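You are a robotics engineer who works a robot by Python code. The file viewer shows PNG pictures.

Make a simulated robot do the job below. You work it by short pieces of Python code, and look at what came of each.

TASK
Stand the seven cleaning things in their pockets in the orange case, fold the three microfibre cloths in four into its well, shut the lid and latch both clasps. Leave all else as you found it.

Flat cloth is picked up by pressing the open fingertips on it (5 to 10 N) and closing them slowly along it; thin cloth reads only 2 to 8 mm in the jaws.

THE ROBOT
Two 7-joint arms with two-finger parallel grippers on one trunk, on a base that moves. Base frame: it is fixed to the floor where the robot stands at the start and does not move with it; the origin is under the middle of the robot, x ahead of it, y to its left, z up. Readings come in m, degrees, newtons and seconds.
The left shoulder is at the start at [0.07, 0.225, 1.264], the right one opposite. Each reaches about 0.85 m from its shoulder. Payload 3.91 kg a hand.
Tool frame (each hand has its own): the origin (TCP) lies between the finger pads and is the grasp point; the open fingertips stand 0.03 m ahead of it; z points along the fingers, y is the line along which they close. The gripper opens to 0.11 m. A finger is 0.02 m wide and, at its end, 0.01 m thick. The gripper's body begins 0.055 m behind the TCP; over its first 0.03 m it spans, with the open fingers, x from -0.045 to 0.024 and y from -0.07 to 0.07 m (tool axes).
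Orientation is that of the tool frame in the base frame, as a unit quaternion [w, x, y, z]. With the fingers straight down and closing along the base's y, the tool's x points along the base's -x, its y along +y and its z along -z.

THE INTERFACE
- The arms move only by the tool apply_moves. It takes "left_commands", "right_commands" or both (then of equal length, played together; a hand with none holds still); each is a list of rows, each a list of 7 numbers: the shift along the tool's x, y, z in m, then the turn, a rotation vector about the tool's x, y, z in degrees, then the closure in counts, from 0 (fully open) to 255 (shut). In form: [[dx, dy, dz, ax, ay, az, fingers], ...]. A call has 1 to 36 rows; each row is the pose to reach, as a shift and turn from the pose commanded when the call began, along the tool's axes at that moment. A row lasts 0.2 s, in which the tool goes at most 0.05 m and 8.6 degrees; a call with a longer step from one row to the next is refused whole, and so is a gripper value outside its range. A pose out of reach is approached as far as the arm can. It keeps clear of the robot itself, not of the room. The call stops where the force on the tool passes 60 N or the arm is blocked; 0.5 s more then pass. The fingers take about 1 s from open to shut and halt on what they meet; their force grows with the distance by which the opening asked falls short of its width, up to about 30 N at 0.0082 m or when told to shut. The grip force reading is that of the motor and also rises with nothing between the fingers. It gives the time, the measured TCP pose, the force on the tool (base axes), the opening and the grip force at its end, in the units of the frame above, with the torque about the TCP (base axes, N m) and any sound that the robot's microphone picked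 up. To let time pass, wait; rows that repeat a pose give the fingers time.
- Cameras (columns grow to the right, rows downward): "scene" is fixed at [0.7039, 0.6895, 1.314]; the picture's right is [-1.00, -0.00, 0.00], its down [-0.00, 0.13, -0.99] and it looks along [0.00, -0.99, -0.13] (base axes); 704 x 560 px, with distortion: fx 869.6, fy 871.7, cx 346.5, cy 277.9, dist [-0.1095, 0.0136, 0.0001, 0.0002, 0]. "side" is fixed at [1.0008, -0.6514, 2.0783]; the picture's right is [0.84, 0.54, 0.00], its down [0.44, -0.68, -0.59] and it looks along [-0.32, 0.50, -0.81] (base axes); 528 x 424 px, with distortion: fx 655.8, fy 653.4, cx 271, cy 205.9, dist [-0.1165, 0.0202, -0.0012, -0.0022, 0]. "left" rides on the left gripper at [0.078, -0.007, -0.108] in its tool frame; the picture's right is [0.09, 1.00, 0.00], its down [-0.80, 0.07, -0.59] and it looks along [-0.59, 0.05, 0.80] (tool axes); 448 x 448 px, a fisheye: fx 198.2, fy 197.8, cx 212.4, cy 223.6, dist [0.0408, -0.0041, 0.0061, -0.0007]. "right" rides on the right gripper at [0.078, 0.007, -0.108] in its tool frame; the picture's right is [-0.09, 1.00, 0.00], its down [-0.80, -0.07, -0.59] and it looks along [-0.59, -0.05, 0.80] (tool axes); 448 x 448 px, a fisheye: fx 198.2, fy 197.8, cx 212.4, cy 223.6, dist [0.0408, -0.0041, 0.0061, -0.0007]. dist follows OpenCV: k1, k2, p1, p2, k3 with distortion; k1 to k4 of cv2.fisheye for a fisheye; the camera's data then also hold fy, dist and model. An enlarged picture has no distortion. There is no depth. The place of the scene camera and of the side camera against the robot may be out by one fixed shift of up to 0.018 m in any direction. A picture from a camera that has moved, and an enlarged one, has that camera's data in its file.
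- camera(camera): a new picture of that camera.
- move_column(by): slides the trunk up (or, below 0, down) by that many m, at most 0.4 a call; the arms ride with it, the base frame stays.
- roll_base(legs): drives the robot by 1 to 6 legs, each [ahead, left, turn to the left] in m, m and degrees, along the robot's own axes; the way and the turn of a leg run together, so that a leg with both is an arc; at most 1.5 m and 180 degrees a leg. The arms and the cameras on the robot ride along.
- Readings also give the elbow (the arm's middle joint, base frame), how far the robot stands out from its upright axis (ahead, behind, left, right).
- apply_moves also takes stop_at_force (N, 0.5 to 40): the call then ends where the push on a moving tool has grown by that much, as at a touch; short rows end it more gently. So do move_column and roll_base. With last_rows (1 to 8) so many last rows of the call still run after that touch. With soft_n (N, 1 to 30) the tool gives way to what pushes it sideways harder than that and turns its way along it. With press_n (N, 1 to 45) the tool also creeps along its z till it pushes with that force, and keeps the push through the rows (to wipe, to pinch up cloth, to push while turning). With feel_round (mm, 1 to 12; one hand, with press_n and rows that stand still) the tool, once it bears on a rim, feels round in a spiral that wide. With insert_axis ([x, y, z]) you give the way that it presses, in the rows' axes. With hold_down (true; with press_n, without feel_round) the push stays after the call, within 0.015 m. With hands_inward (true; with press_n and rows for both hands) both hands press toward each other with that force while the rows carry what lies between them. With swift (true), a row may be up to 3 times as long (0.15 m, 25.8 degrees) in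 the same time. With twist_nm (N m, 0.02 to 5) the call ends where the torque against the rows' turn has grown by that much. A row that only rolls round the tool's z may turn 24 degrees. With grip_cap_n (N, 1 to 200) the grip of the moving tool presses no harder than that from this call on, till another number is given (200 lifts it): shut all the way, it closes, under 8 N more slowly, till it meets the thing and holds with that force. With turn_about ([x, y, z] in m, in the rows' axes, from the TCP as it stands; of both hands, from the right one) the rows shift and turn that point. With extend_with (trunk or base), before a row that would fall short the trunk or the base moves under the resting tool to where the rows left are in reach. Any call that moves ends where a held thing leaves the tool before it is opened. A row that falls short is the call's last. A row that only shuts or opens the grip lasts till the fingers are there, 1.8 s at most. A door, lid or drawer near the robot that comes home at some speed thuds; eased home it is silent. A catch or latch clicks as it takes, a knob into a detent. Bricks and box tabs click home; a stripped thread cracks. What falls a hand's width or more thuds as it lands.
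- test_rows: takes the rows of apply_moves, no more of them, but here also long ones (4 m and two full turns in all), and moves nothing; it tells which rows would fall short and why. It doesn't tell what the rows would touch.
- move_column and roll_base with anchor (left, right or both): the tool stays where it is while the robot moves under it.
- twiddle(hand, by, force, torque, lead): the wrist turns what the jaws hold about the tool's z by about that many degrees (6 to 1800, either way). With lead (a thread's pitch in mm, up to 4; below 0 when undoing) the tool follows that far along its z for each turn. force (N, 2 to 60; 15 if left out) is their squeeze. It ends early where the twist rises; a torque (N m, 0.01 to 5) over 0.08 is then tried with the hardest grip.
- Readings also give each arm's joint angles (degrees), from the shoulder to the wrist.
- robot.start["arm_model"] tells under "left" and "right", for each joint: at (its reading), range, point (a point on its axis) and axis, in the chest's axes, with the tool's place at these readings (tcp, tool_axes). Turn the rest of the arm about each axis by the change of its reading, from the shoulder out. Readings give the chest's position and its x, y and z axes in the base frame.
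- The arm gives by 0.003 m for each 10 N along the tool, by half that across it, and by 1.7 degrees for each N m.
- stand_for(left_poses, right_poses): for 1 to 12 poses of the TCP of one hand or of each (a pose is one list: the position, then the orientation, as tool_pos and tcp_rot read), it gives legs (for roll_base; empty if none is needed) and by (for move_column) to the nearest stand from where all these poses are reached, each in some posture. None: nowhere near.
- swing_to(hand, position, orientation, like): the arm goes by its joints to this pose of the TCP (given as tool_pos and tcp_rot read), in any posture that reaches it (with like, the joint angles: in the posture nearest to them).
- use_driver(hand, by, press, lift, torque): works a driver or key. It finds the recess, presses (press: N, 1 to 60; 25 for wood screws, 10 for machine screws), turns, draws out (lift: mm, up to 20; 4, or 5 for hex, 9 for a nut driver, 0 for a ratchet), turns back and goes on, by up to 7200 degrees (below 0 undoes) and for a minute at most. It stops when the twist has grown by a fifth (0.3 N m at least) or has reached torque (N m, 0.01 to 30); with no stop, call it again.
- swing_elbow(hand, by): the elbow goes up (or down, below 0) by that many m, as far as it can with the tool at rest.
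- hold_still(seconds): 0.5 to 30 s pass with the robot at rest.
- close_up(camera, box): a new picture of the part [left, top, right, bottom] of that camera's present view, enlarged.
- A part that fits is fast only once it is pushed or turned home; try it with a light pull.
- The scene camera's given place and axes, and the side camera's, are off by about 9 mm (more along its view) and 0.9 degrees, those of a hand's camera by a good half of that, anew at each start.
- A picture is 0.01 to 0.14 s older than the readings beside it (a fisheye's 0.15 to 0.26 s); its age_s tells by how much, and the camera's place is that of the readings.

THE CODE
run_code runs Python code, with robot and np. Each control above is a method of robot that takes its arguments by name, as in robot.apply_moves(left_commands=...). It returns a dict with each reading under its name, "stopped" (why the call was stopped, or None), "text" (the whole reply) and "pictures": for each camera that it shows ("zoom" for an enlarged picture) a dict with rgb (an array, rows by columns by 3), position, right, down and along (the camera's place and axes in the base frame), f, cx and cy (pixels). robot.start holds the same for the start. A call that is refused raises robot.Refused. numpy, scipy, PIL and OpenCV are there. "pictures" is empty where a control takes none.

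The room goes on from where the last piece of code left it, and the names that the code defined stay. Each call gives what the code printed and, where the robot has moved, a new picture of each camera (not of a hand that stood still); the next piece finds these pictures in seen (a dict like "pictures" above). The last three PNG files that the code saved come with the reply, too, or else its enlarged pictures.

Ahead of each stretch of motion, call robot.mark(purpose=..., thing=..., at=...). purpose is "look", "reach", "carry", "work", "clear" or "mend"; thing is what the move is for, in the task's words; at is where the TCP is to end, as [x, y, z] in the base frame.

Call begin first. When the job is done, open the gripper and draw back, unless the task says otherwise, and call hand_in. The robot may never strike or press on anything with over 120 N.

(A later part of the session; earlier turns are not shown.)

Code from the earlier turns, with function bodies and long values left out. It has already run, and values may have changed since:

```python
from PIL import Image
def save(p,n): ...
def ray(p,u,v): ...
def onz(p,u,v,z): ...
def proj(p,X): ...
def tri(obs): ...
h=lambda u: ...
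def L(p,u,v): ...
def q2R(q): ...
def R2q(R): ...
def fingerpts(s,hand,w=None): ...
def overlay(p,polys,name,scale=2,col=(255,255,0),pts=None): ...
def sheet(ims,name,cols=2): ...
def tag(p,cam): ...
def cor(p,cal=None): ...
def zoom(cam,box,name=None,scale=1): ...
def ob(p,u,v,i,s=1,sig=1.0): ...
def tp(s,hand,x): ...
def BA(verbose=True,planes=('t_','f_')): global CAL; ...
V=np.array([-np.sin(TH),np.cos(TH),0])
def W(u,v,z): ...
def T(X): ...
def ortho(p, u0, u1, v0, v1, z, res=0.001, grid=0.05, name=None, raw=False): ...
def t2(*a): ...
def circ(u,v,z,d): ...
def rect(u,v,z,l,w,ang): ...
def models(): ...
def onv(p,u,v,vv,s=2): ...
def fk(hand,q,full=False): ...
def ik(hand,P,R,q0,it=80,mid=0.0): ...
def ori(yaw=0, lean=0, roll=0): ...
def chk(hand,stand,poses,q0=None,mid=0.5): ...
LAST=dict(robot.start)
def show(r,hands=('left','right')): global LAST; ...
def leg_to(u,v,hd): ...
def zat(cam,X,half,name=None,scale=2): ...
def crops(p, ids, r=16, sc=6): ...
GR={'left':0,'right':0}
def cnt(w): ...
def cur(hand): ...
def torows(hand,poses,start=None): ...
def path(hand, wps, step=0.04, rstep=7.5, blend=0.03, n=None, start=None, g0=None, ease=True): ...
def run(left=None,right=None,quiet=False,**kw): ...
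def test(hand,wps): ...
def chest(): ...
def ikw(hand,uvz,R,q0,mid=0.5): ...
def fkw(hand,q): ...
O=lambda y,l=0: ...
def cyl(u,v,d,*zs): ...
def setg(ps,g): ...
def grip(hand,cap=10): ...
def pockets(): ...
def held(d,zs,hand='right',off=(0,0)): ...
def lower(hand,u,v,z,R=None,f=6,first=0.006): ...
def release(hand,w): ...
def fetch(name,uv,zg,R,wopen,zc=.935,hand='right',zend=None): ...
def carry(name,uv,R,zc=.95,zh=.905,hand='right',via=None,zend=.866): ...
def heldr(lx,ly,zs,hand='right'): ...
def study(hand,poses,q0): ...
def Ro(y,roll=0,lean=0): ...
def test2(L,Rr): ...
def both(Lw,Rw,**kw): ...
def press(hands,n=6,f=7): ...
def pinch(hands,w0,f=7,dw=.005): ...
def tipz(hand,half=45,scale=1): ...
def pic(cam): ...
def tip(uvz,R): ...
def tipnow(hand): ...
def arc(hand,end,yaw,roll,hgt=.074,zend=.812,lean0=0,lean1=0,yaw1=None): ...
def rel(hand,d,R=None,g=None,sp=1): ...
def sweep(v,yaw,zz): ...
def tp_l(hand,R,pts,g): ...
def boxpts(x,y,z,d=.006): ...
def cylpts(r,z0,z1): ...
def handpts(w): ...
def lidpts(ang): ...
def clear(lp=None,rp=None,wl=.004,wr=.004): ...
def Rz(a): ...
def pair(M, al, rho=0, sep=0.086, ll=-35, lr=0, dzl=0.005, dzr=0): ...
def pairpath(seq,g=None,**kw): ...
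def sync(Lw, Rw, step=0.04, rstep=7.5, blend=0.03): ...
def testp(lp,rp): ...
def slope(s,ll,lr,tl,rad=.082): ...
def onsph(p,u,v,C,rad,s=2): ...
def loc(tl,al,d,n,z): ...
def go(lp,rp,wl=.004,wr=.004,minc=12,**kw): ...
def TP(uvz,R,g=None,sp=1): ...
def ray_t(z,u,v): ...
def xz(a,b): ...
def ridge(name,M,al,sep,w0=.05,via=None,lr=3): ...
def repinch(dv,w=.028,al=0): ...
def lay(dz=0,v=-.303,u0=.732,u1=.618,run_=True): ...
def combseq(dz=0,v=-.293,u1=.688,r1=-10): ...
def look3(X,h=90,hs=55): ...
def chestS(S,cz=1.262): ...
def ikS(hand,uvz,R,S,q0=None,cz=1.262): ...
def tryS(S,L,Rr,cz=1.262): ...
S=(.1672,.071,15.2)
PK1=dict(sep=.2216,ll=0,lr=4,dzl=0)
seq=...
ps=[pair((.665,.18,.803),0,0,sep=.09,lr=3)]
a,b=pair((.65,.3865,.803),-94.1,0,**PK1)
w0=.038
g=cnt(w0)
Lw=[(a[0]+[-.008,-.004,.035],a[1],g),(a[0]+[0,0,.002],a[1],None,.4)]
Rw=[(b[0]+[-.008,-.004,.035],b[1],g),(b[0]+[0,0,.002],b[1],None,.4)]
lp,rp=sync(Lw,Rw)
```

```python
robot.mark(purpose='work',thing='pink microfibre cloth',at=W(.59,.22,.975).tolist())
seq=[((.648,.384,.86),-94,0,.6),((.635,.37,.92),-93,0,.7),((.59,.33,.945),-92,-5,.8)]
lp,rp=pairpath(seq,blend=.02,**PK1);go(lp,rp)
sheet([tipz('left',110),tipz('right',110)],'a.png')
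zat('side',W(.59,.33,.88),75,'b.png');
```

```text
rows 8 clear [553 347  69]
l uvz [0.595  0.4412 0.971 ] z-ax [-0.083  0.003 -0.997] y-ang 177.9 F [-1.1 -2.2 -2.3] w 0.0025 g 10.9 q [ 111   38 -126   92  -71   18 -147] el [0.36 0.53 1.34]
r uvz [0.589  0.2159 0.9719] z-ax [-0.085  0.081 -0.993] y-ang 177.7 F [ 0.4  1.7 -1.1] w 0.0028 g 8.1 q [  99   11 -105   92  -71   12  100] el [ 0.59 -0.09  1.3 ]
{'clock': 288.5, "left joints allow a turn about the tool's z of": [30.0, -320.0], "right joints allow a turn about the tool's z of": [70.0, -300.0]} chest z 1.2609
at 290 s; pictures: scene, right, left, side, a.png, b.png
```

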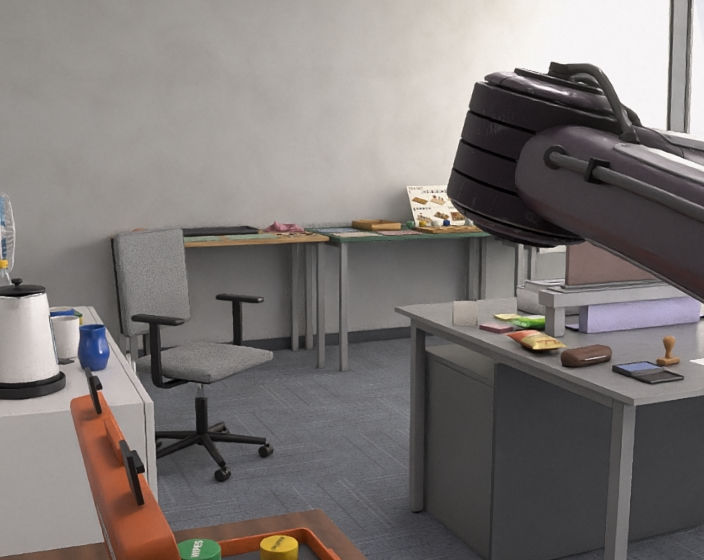

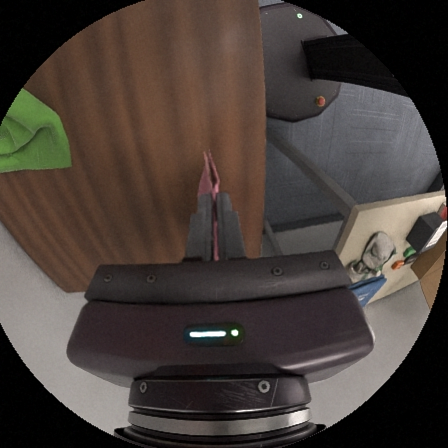

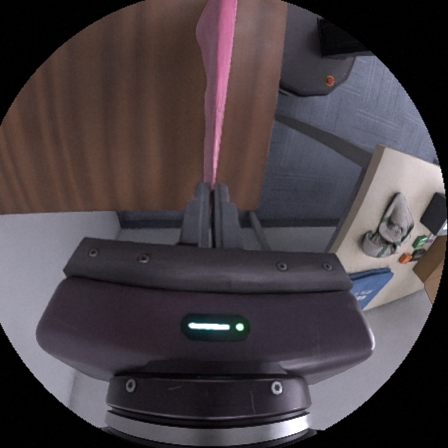

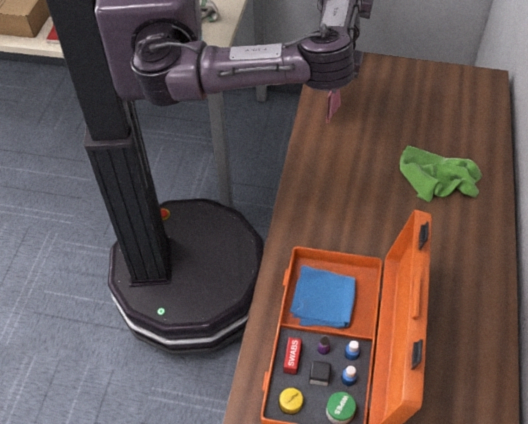

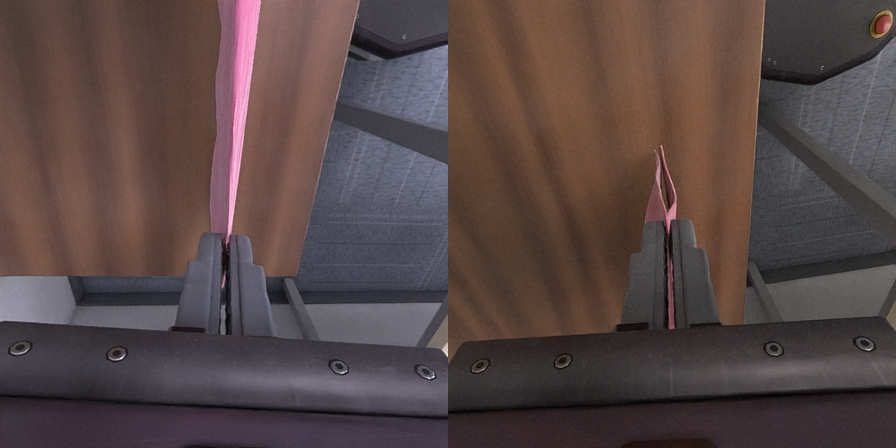

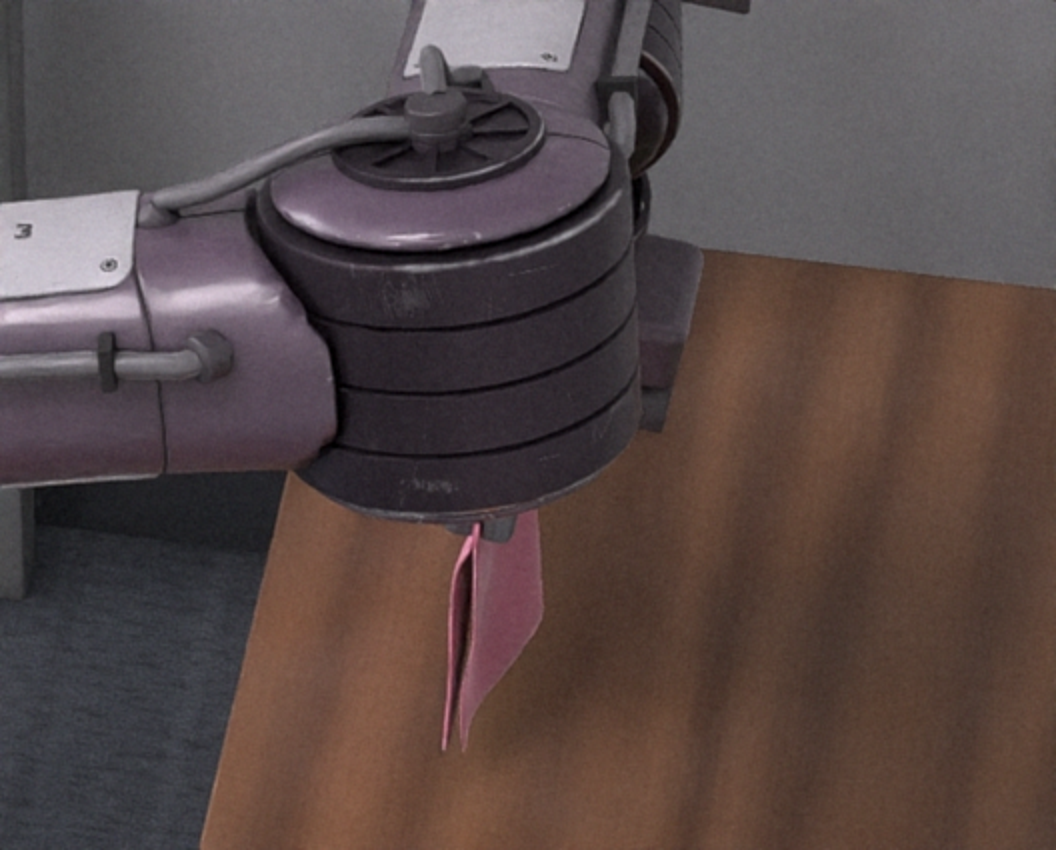

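```python
robot.mark(purpose='work',thing='pink microfibre cloth',at=W(.585,.06,.843).tolist())
seq=[((.745,.175,.935),-90,24,.7),((.74,.17,.914),-90,28,.4),((.69,.17,.895),-90,30,.45),((.60,.17,.817),-90,30,.55)]
lp,rp=pairpath(seq,blend=.015,**PK1);go(lp,rp)
p=zat('side',W(.66,.17,.8),70,'b.png')
sheet([ortho(pic(c),.52,.8,.0,.34,.802,res=.0005) for c in('left','right')],'a.png')
```

```text
rows 19 clear [373 151  70]
l uvz [0.5851 0.2802 0.8423] z-ax [ 0.492 -0.006 -0.871] y-ang -179.8 F [-1.2 -0.6 -0.9] w 0.0025 g 11.0 q [  88   33 -127  111  -35  -38 -130] el [0.39 0.52 1.24]
r uvz [0.586  0.0569 0.8424] z-ax [ 0.499  0.073 -0.864] y-ang -179.7 F [ 0.3 -0.  -0.3] w 0.0028 g 7.9 q [  87   28 -127  118  -58  -50  101] el [ 0.59 -0.18  1.24]
{'clock': 294.7, "left joints allow a turn about the tool's z of": [60.0, -360.0], "right joints allow a turn about the tool's z of": [290.0, -290.0]} chest z 1.2628
at 295 s; pictures: scene, right, left, side, b.png, a.png
```

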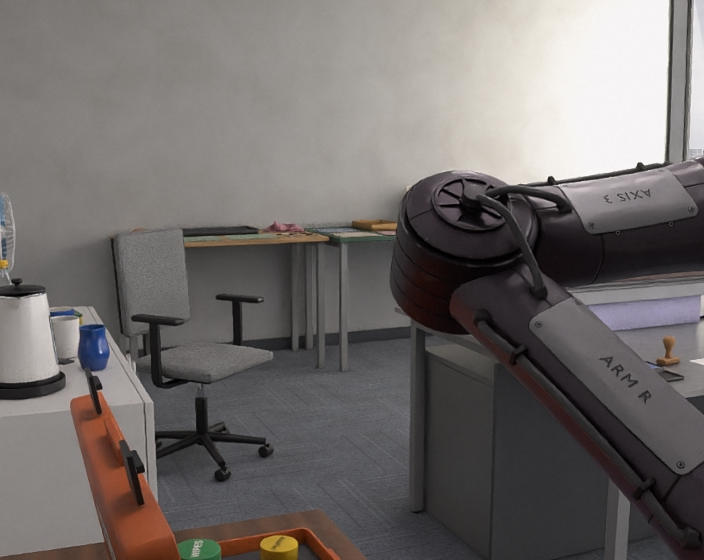

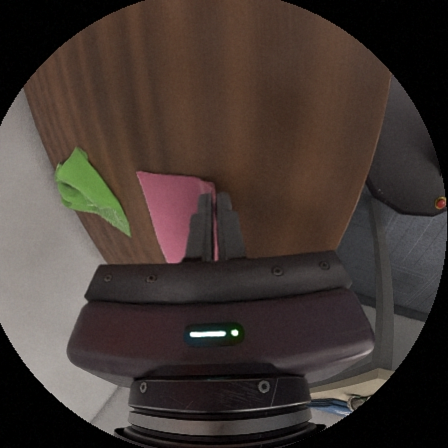

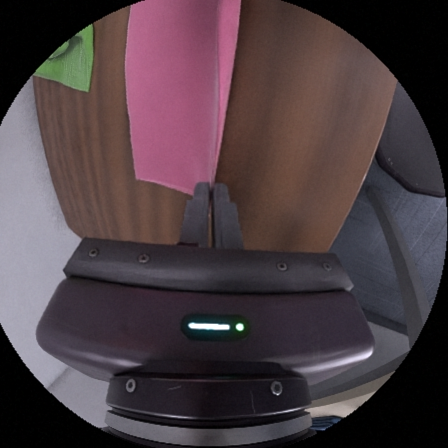

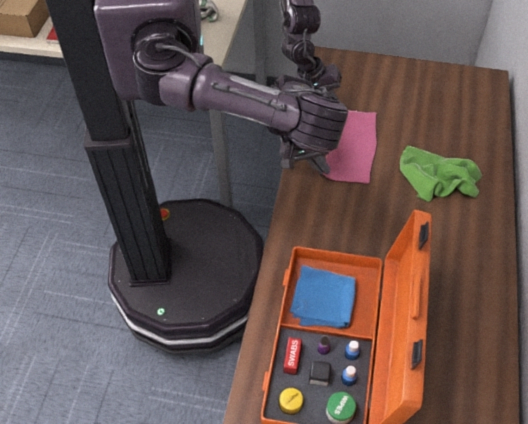

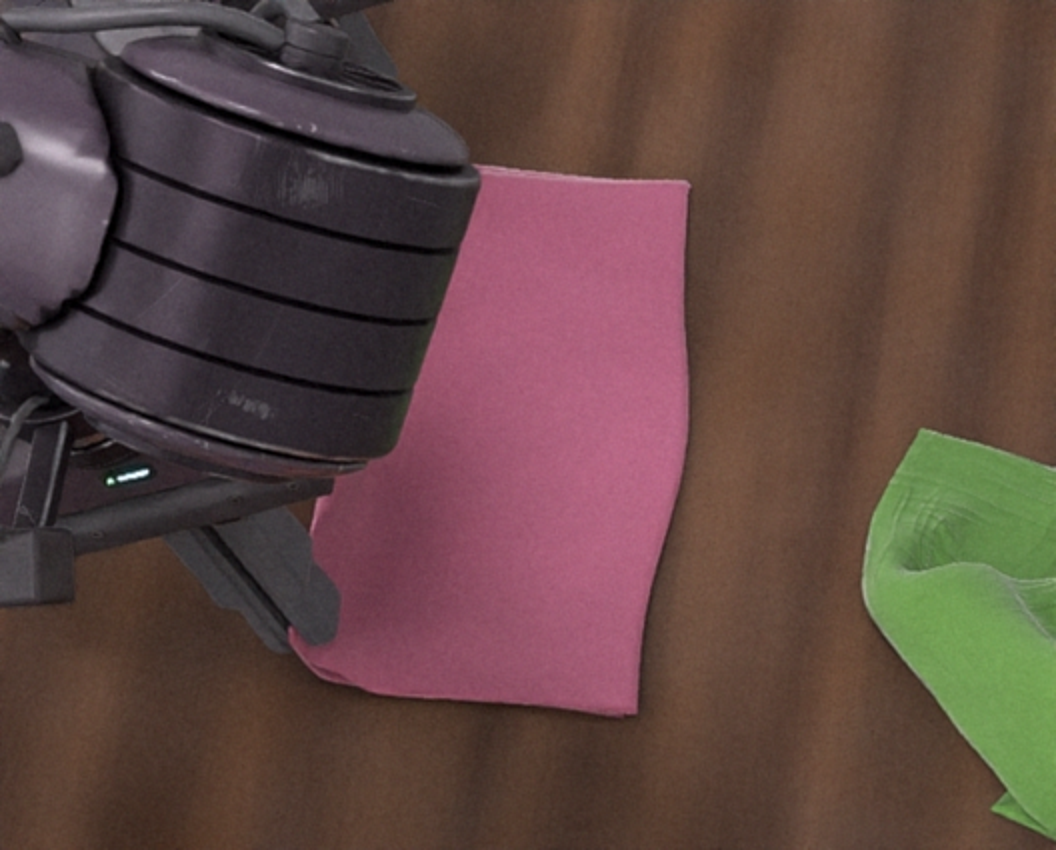

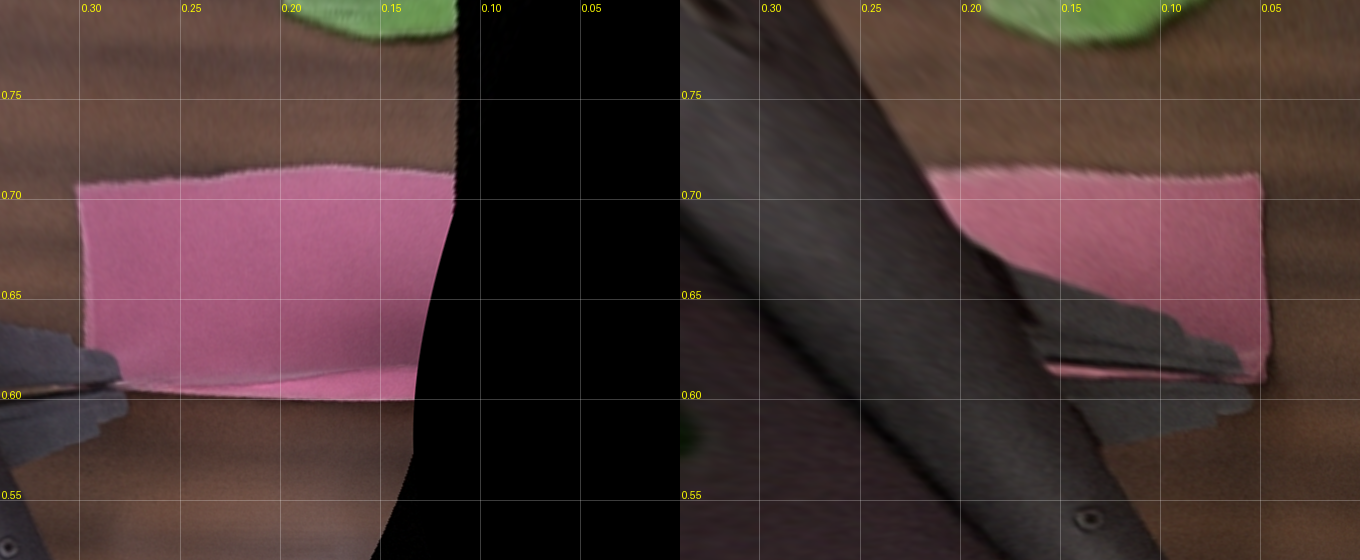

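```python
robot.mark(purpose='clear',thing='pink microfibre cloth',at=W(.63,.085,.90).tolist())
g=cnt(.016)
r=robot.apply_moves(left_commands=[[0,0,0,0,0,0,g]],right_commands=[[0,0,0,0,0,0,g]]);GR['left']=GR['right']=g;show(r,[])
a1,b1=pair((.578,.17,.835),-90,30,**PK1);g2=cnt(.05)
Lw=[(a1[0],a1[1],g,.5),((.56,.265,.905),ori(125,-18,8),g2)]
Rw=[(b1[0],b1[1],g,.5),((.63,.085,.905),ori(122,3,8),g2)]
lp,rp=sync(Lw,Rw,blend=.015);go(lp,rp,.03,.03)
p=zat('side',W(.66,.17,.8),70,'b.png')
sheet([ortho(pic(c),.52,.8,.0,.34,.802,res=.0005) for c in('left','right')]+[ortho(p,.52,.8,.0,.34,.802,res=.0005)],'a.png')
```

```text
{'clock': 295.5, "left joints allow a turn about the tool's z of": [60.0, -360.0], "right joints allow a turn about the tool's z of": [290.0, -290.0]} chest z 1.2628
rows 8 clear [375 157  66]
l uvz [0.5601 0.2656 0.9053] z-ax [ 0.294 -0.174 -0.94 ] y-ang -142.6 F [-1.5 -2.5 -1.5] w 0.0497 g 0.0 q [  90   42 -112  117  -51  -19  -91] el [0.35 0.55 1.25]
r uvz [0.6303 0.0857 0.9059] z-ax [ 0.091  0.117 -0.989] y-ang -148.7 F [-0.1 -0.2  0.4] w 0.0499 g 0.1 q [ 100   33 -121  109  -57   -5   57] el [ 0.58 -0.2   1.3 ]
{'clock': 297.7, "left joints allow a turn about the tool's z of": [90.0, -270.0], "right joints allow a turn about the tool's z of": [120.0, -240.0]} chest z 1.2622
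at 298 s; pictures: scene, right, left, side, b.png, a.png
```

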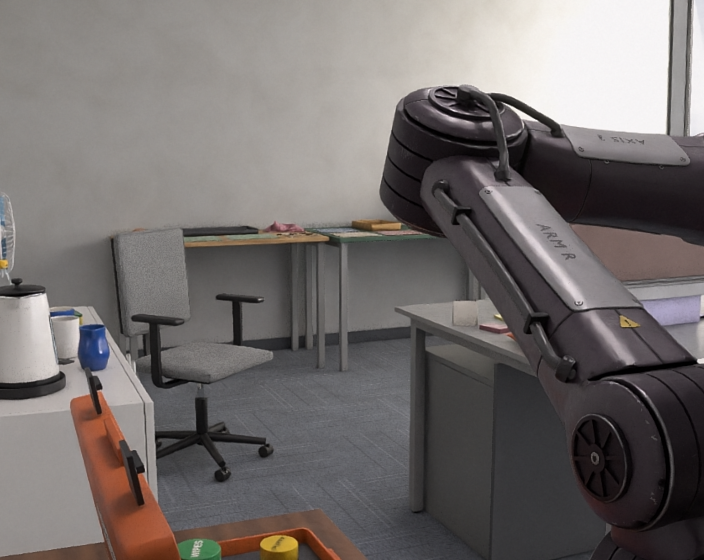

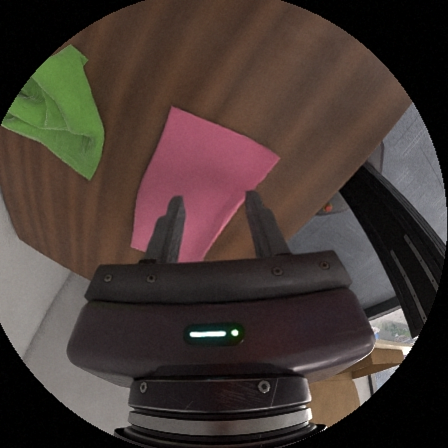

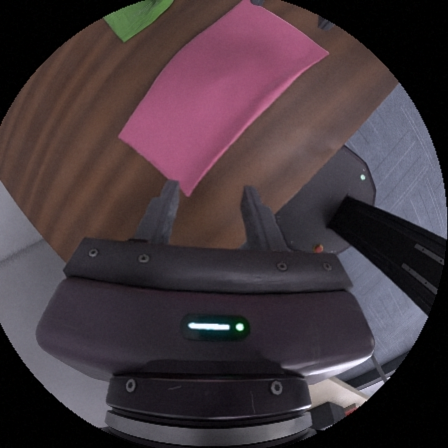

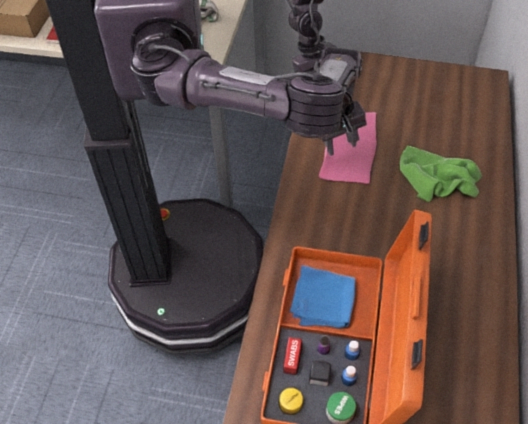

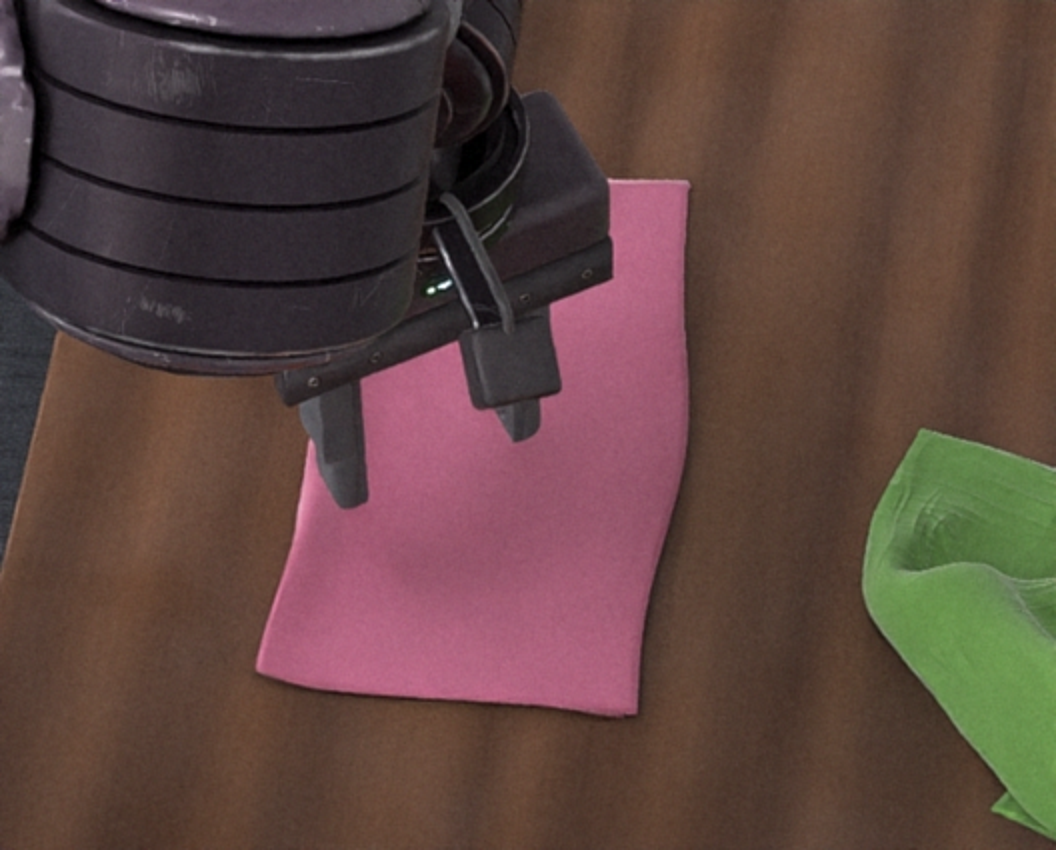

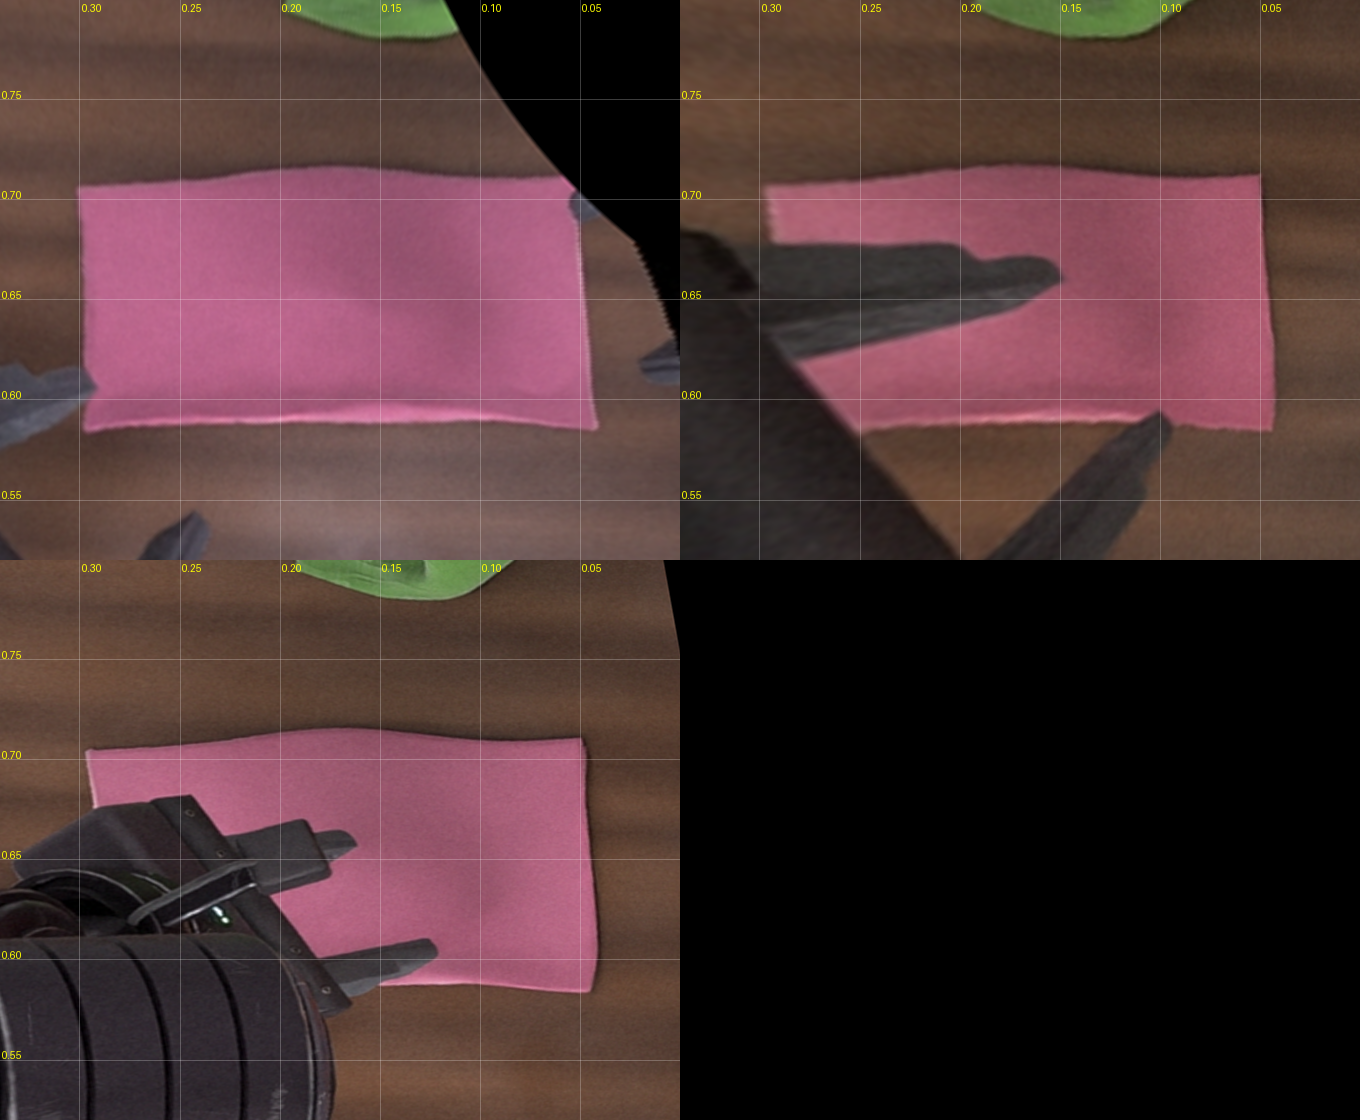

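```python
ridge('pink microfibre cloth',(.6535,.171),2,.09)
```

```text
rows 12 clear [294 205  30]
l uvz [0.5919 0.1685 0.8359] z-ax [ 0.57   0.023 -0.821] y-ang -87.8 F [-1.1 -1.8 -0.3] w 0.0497 g 0.0 q [  69   19 -108  103  -49  -56  -34] el [0.42 0.45 1.16]
r uvz [0.7002 0.1729 0.835 ] z-ax [-0.05  -0.006 -0.999] y-ang -87.7 F [ 1.  -0.5  0.2] w 0.0499 g 0.0 q [  90    2 -128   63  -56   19  -11] el [ 0.58 -0.04  1.25]
{'clock': 300.5, "left joints allow a turn about the tool's z of": [180.0, -330.0], "right joints allow a turn about the tool's z of": [210.0, -170.0]} chest z 1.2638
l uvz [0.5942 0.169  0.8322] z-ax [ 0.571  0.02  -0.821] y-ang -87.8 F [-2.4  0.5  3.9] w 0.0495 g 0.0 q [  70   19 -109  102  -47  -56  -36] el [0.42 0.45 1.16]
r uvz [0.6998 0.1732 0.8322] z-ax [-0.047 -0.002 -0.999] y-ang -87.9 F [-0.3 -2.6  9.9] w 0.0497 g 0.0 q [  89    2 -128   62  -55   19  -12] el [ 0.58 -0.04  1.25]
{'clock': 301.7, "left joints allow a turn about the tool's z of": [180.0, -320.0], "right joints allow a turn about the tool's z of": [210.0, -170.0]} chest z 1.264
l uvz [0.5978 0.1683 0.8323] z-ax [ 0.577  0.015 -0.816] y-ang -87.9 F [ 0.6 -0.9  9.2] w 0.0032 g 30.1 q [  70   19 -109  102  -46  -55  -36] el [0.42 0.45 1.16]
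r uvz [0.6992 0.1733 0.8324] z-ax [-0.055  0.001 -0.999] y-ang -87.7 F [-1.1  0.   6.8] w 0.009 g 30.2 q [  89    2 -128   62  -55   19  -12] el [ 0.58 -0.04  1.25]
{'clock': 306.3, "left joints allow a turn about the tool's z of": [180.0, -320.0], "right joints allow a turn about the tool's z of": [210.0, -170.0]} chest z 1.2638
[0.6151 0.1688 0.8078] [0.6976 0.1733 0.8024]
at 306 s; pictures: scene, right, left, side, a.png, b.png
```

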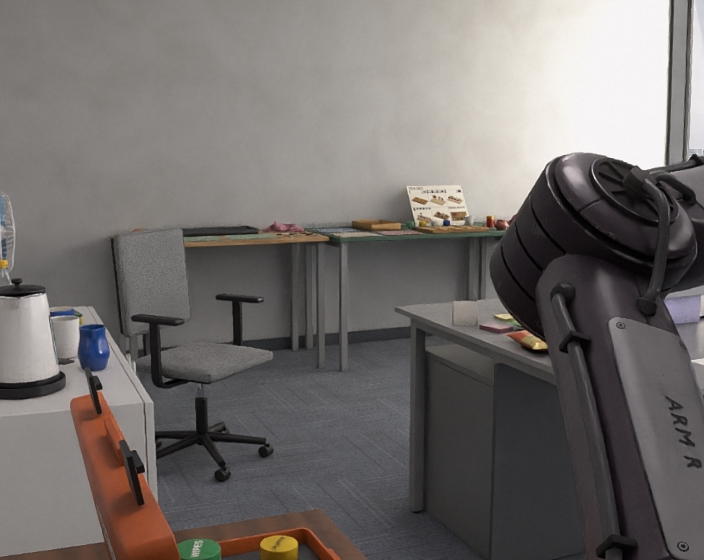

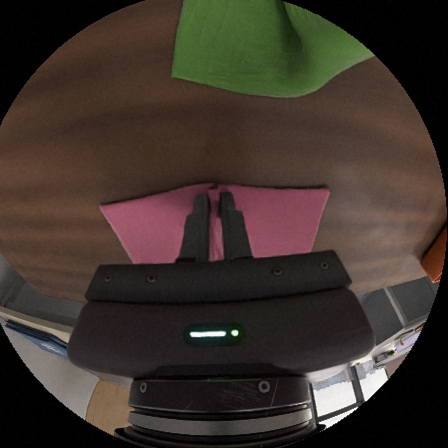

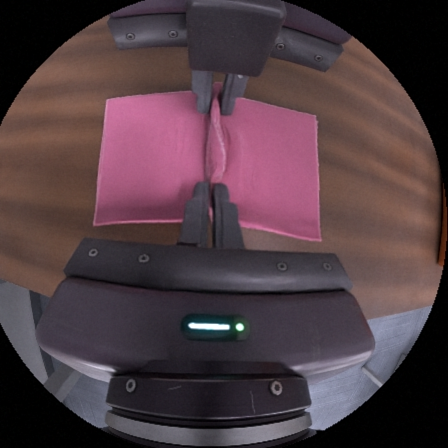

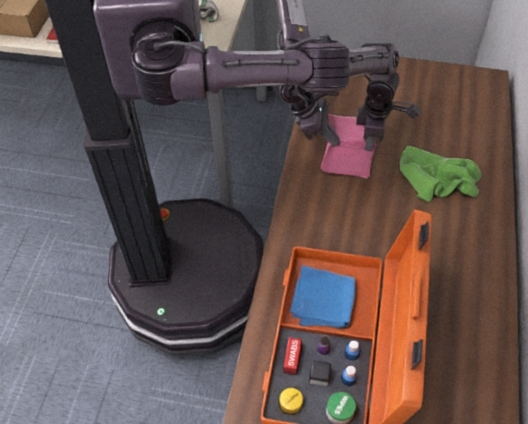

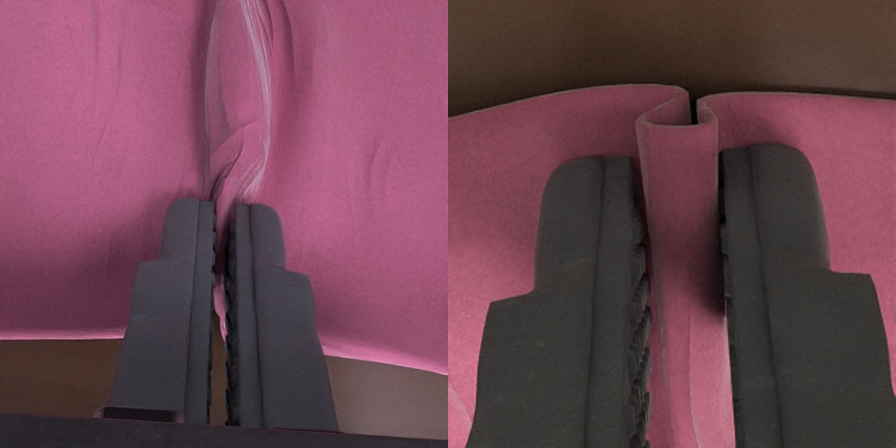

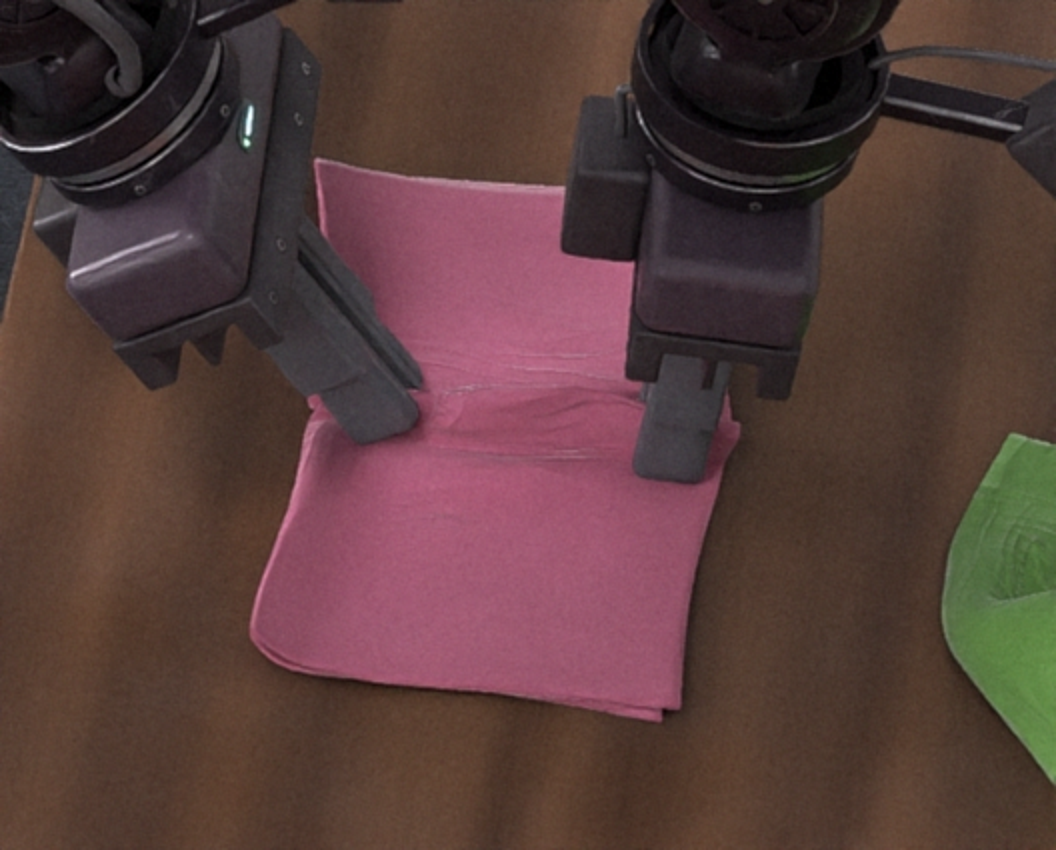

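```python
a=zat('left',W(.65,.171,.815),45);b=zat('side',W(.655,.171,.81),24);c=zat('right',W(.71,.173,.81),20)
sheet([Image.fromarray(a['rgb']).resize((896,896),Image.BICUBIC),Image.fromarray(b['rgb']).resize((1056,848),Image.BICUBIC)],'a.png')
sheet([ortho(pic(c_),.56,.74,.04,.31,.802,res=.0004,grid=.02) for c_ in('left','right')],'b.png')
```

```text
at 306 s; pictures: b.png
```

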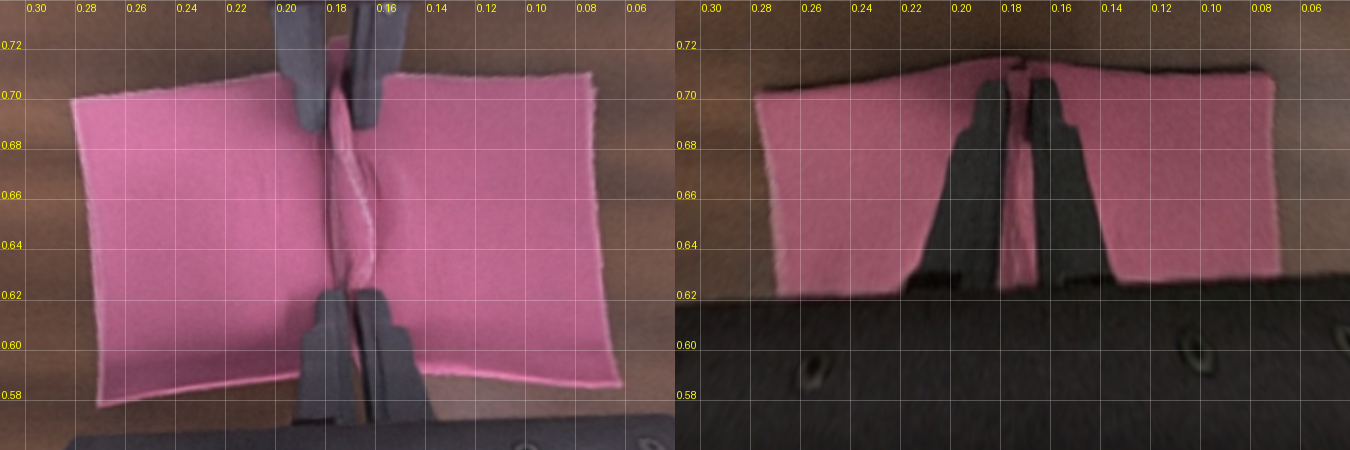

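View /workdir/runs/start0/a.png

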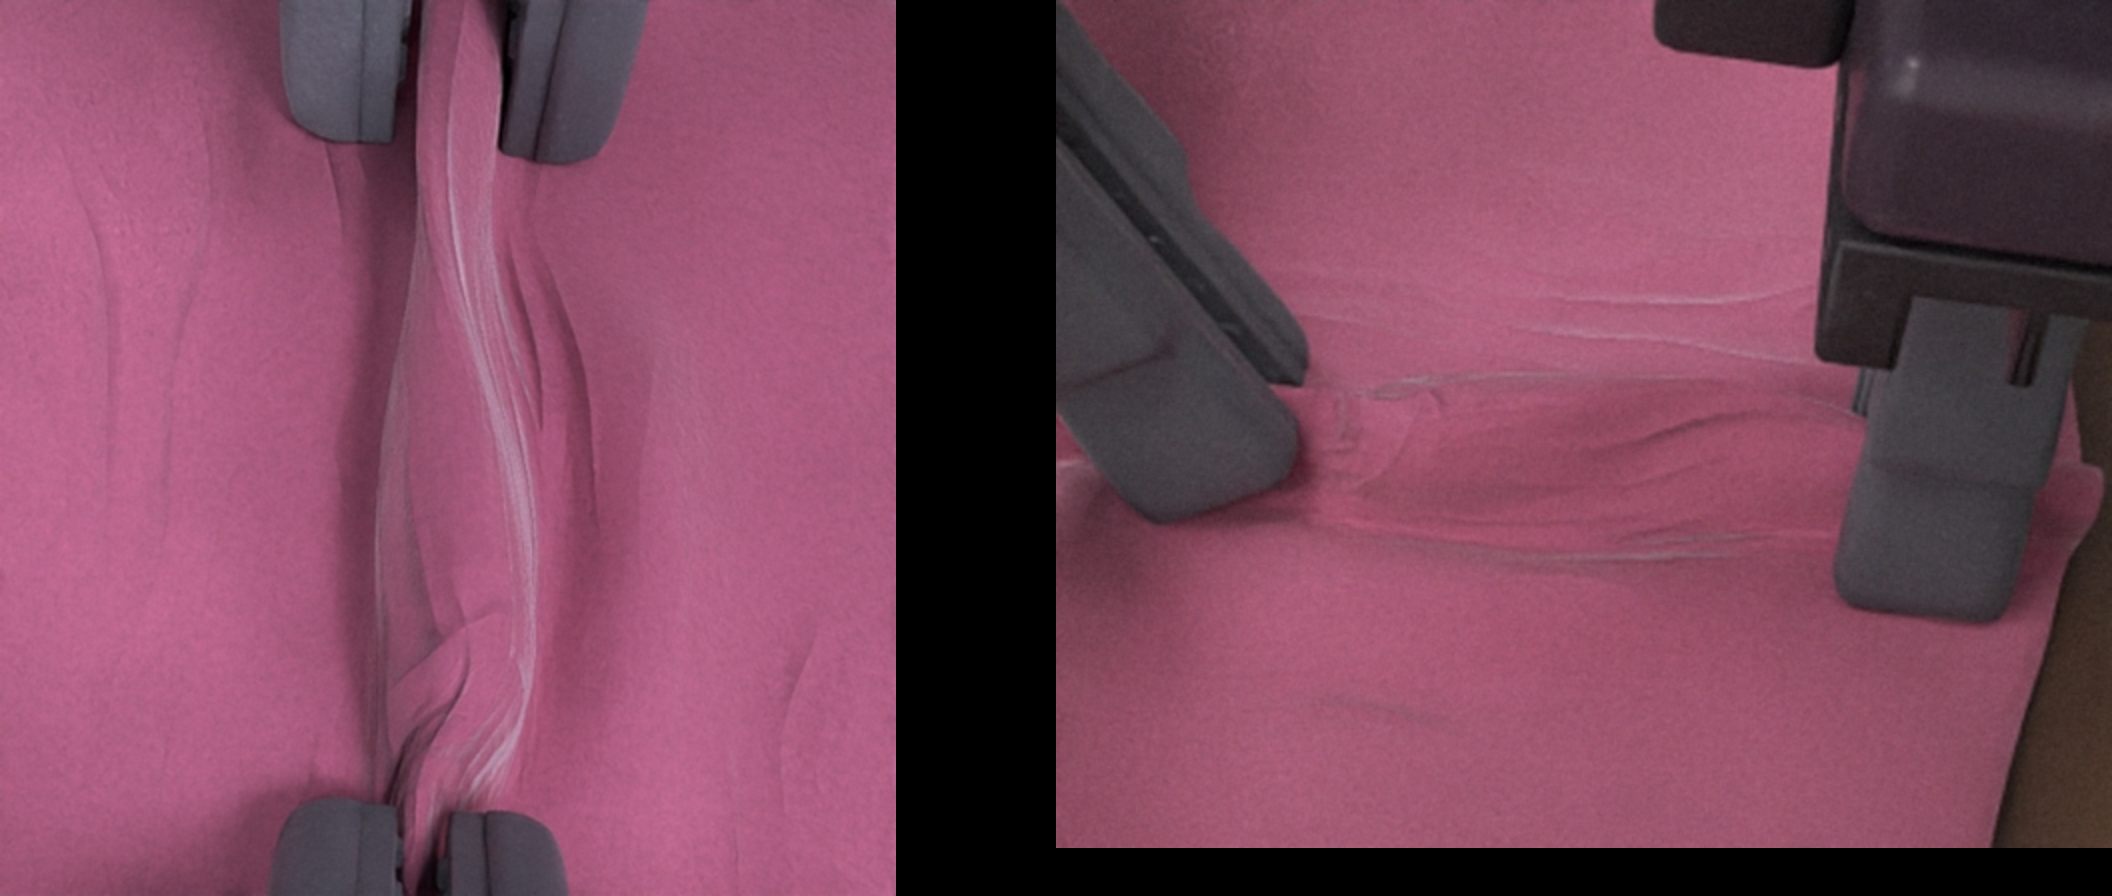

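```python
def repinch1(hd,dv,w=.026,al=0):
    n=Rz(al)@V;g=cnt(w);p,R=cur(hd)
    run(**{hd:[(p+[0,0,.003],R,255),(p+[0,0,.005],R,g),(p+[0,0,.005]+n*dv*.5,R,g),(p+[0,0,.005]+n*dv,R,g),(p+[0,0,.005]+n*dv,R,g),(p+[0,0,.003]+n*dv,R,g)]})
    z0=tipz(hd,32);press([hd],3,7);pinch([hd],w,7,.013);print(tipnow('left'),tipnow('right'))
    sheet([z0,tipz(hd,32)],'a.png')
robot.mark(purpose='mend',thing='pink microfibre cloth',at=W(.699,.178,.832).tolist())
repinch1('right',.0045)
```

```text
r uvz [0.6993 0.1768 0.8325] z-ax [-0.045 -0.002 -0.999] y-ang -87.7 F [ 0.3 -0.2  0.4] w 0.026 g 0.3 q [  89    2 -128   62  -56   18  -12] el [ 0.58 -0.04  1.25]
{'clock': 307.9, "right joints allow a turn about the tool's z of": [210.0, -170.0]} chest z 1.2639
r uvz [0.6993 0.1768 0.832 ] z-ax [-0.045 -0.    -0.999] y-ang -87.8 F [-0.2 -1.3  7.4] w 0.026 g 0.0 q [  89    2 -128   61  -56   18  -12] el [ 0.58 -0.04  1.25]
{'clock': 308.7, "right joints allow a turn about the tool's z of": [210.0, -170.0]} chest z 1.264
r uvz [0.6994 0.1782 0.8321] z-ax [-0.045 -0.    -0.999] y-ang -87.8 F [ 0.3 -0.4  7.5] w 0.0062 g 7.9 q [  89    1 -128   61  -56   19  -12] el [ 0.58 -0.04  1.25]
{'clock': 315.1, "right joints allow a turn about the tool's z of": [210.0, -170.0]} chest z 1.2639
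[0.6148 0.1688 0.8078] [0.698  0.1782 0.8021]
at 315 s; pictures: scene, right, side, a.png
```

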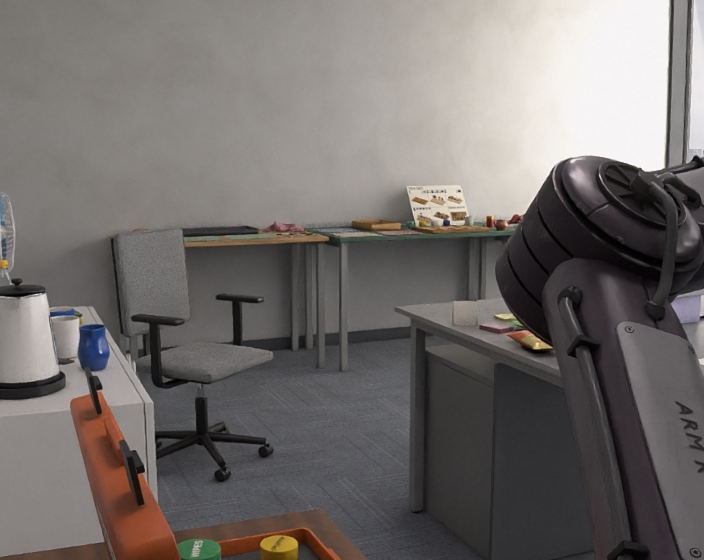

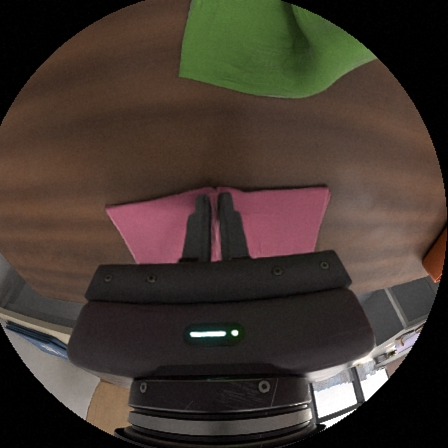

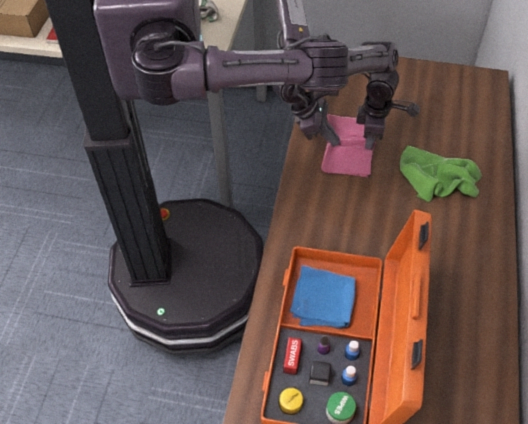

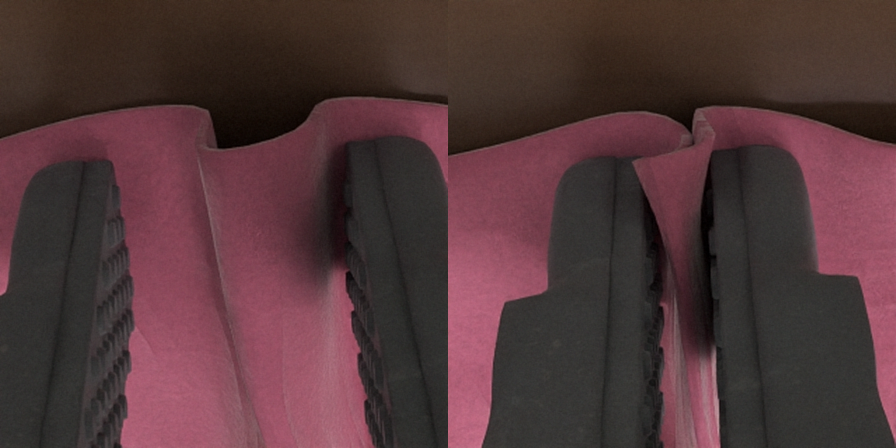

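```python
r=robot.apply_moves(right_commands=[[0,0,0,0,0,0,255]]*2,grip_cap_n=200);show(r,['right'])
tl,tr=tipnow('left'),tipnow('right');d=tr-tl
PKW=dict(sep=float(np.hypot(*d[:2]))+.002,lr=3);al=np.degrees(np.arctan2(d[1],d[0]));M=(tl+tr)/2;print(PKW,al,M)
robot.mark(purpose='work',thing='pink microfibre cloth',at=W(tr[0],tr[1],.875).tolist())
lp,rp=pairpath([((M[0],M[1],.845),al-2,0,.45)],blend=.01,**PKW);go(lp,rp)
a=zat('left',W(.66,.171,.83),80);c=zat('right',W(.71,.173,.83),55)
sheet([Image.fromarray(a['rgb']).resize((896,896),Image.BICUBIC),Image.fromarray(c['rgb']).resize((896,896),Image.BICUBIC)],'a.png');zat('side',W(.655,.171,.82),50,'b.png');
```

```text
r uvz [0.6994 0.1782 0.8321] z-ax [-0.045 -0.    -0.999] y-ang -87.8 F [ 0.3 -0.3  7.5] w 0.0062 g 7.5 q [  89    1 -128   61  -56   19  -12] el [ 0.58 -0.04  1.25]
{'clock': 315.6, "right joints allow a turn about the tool's z of": [210.0, -170.0]} chest z 1.2639
{'sep': 0.08573301720179821, 'lr': 3} 6.4426982157739685 [0.6564 0.1735 0.805 ]
rows 3 clear [293 307  25]
l uvz [0.5965 0.1698 0.8707] z-ax [ 0.571  0.045 -0.82 ] y-ang -85.6 F [-1.7 -1.3 -2.2] w 0.0032 g 30.2 q [  68   19 -100  105  -62  -57  -27] el [0.41 0.45 1.15]
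r uvz [0.7015 0.1762 0.872 ] z-ax [-0.059 -0.005 -0.998] y-ang -85.5 F [-0.7  0.2 -0.8] w 0.0032 g 29.5 q [  94    4 -126   66  -59   21  -13] el [ 0.59 -0.05  1.27]
{'clock': 316.9, "left joints allow a turn about the tool's z of": [190.0, -360.0], "right joints allow a turn about the tool's z of": [200.0, -170.0]} chest z 1.2638
at 317 s; pictures: scene, right, left, side, a.png, b.png
```

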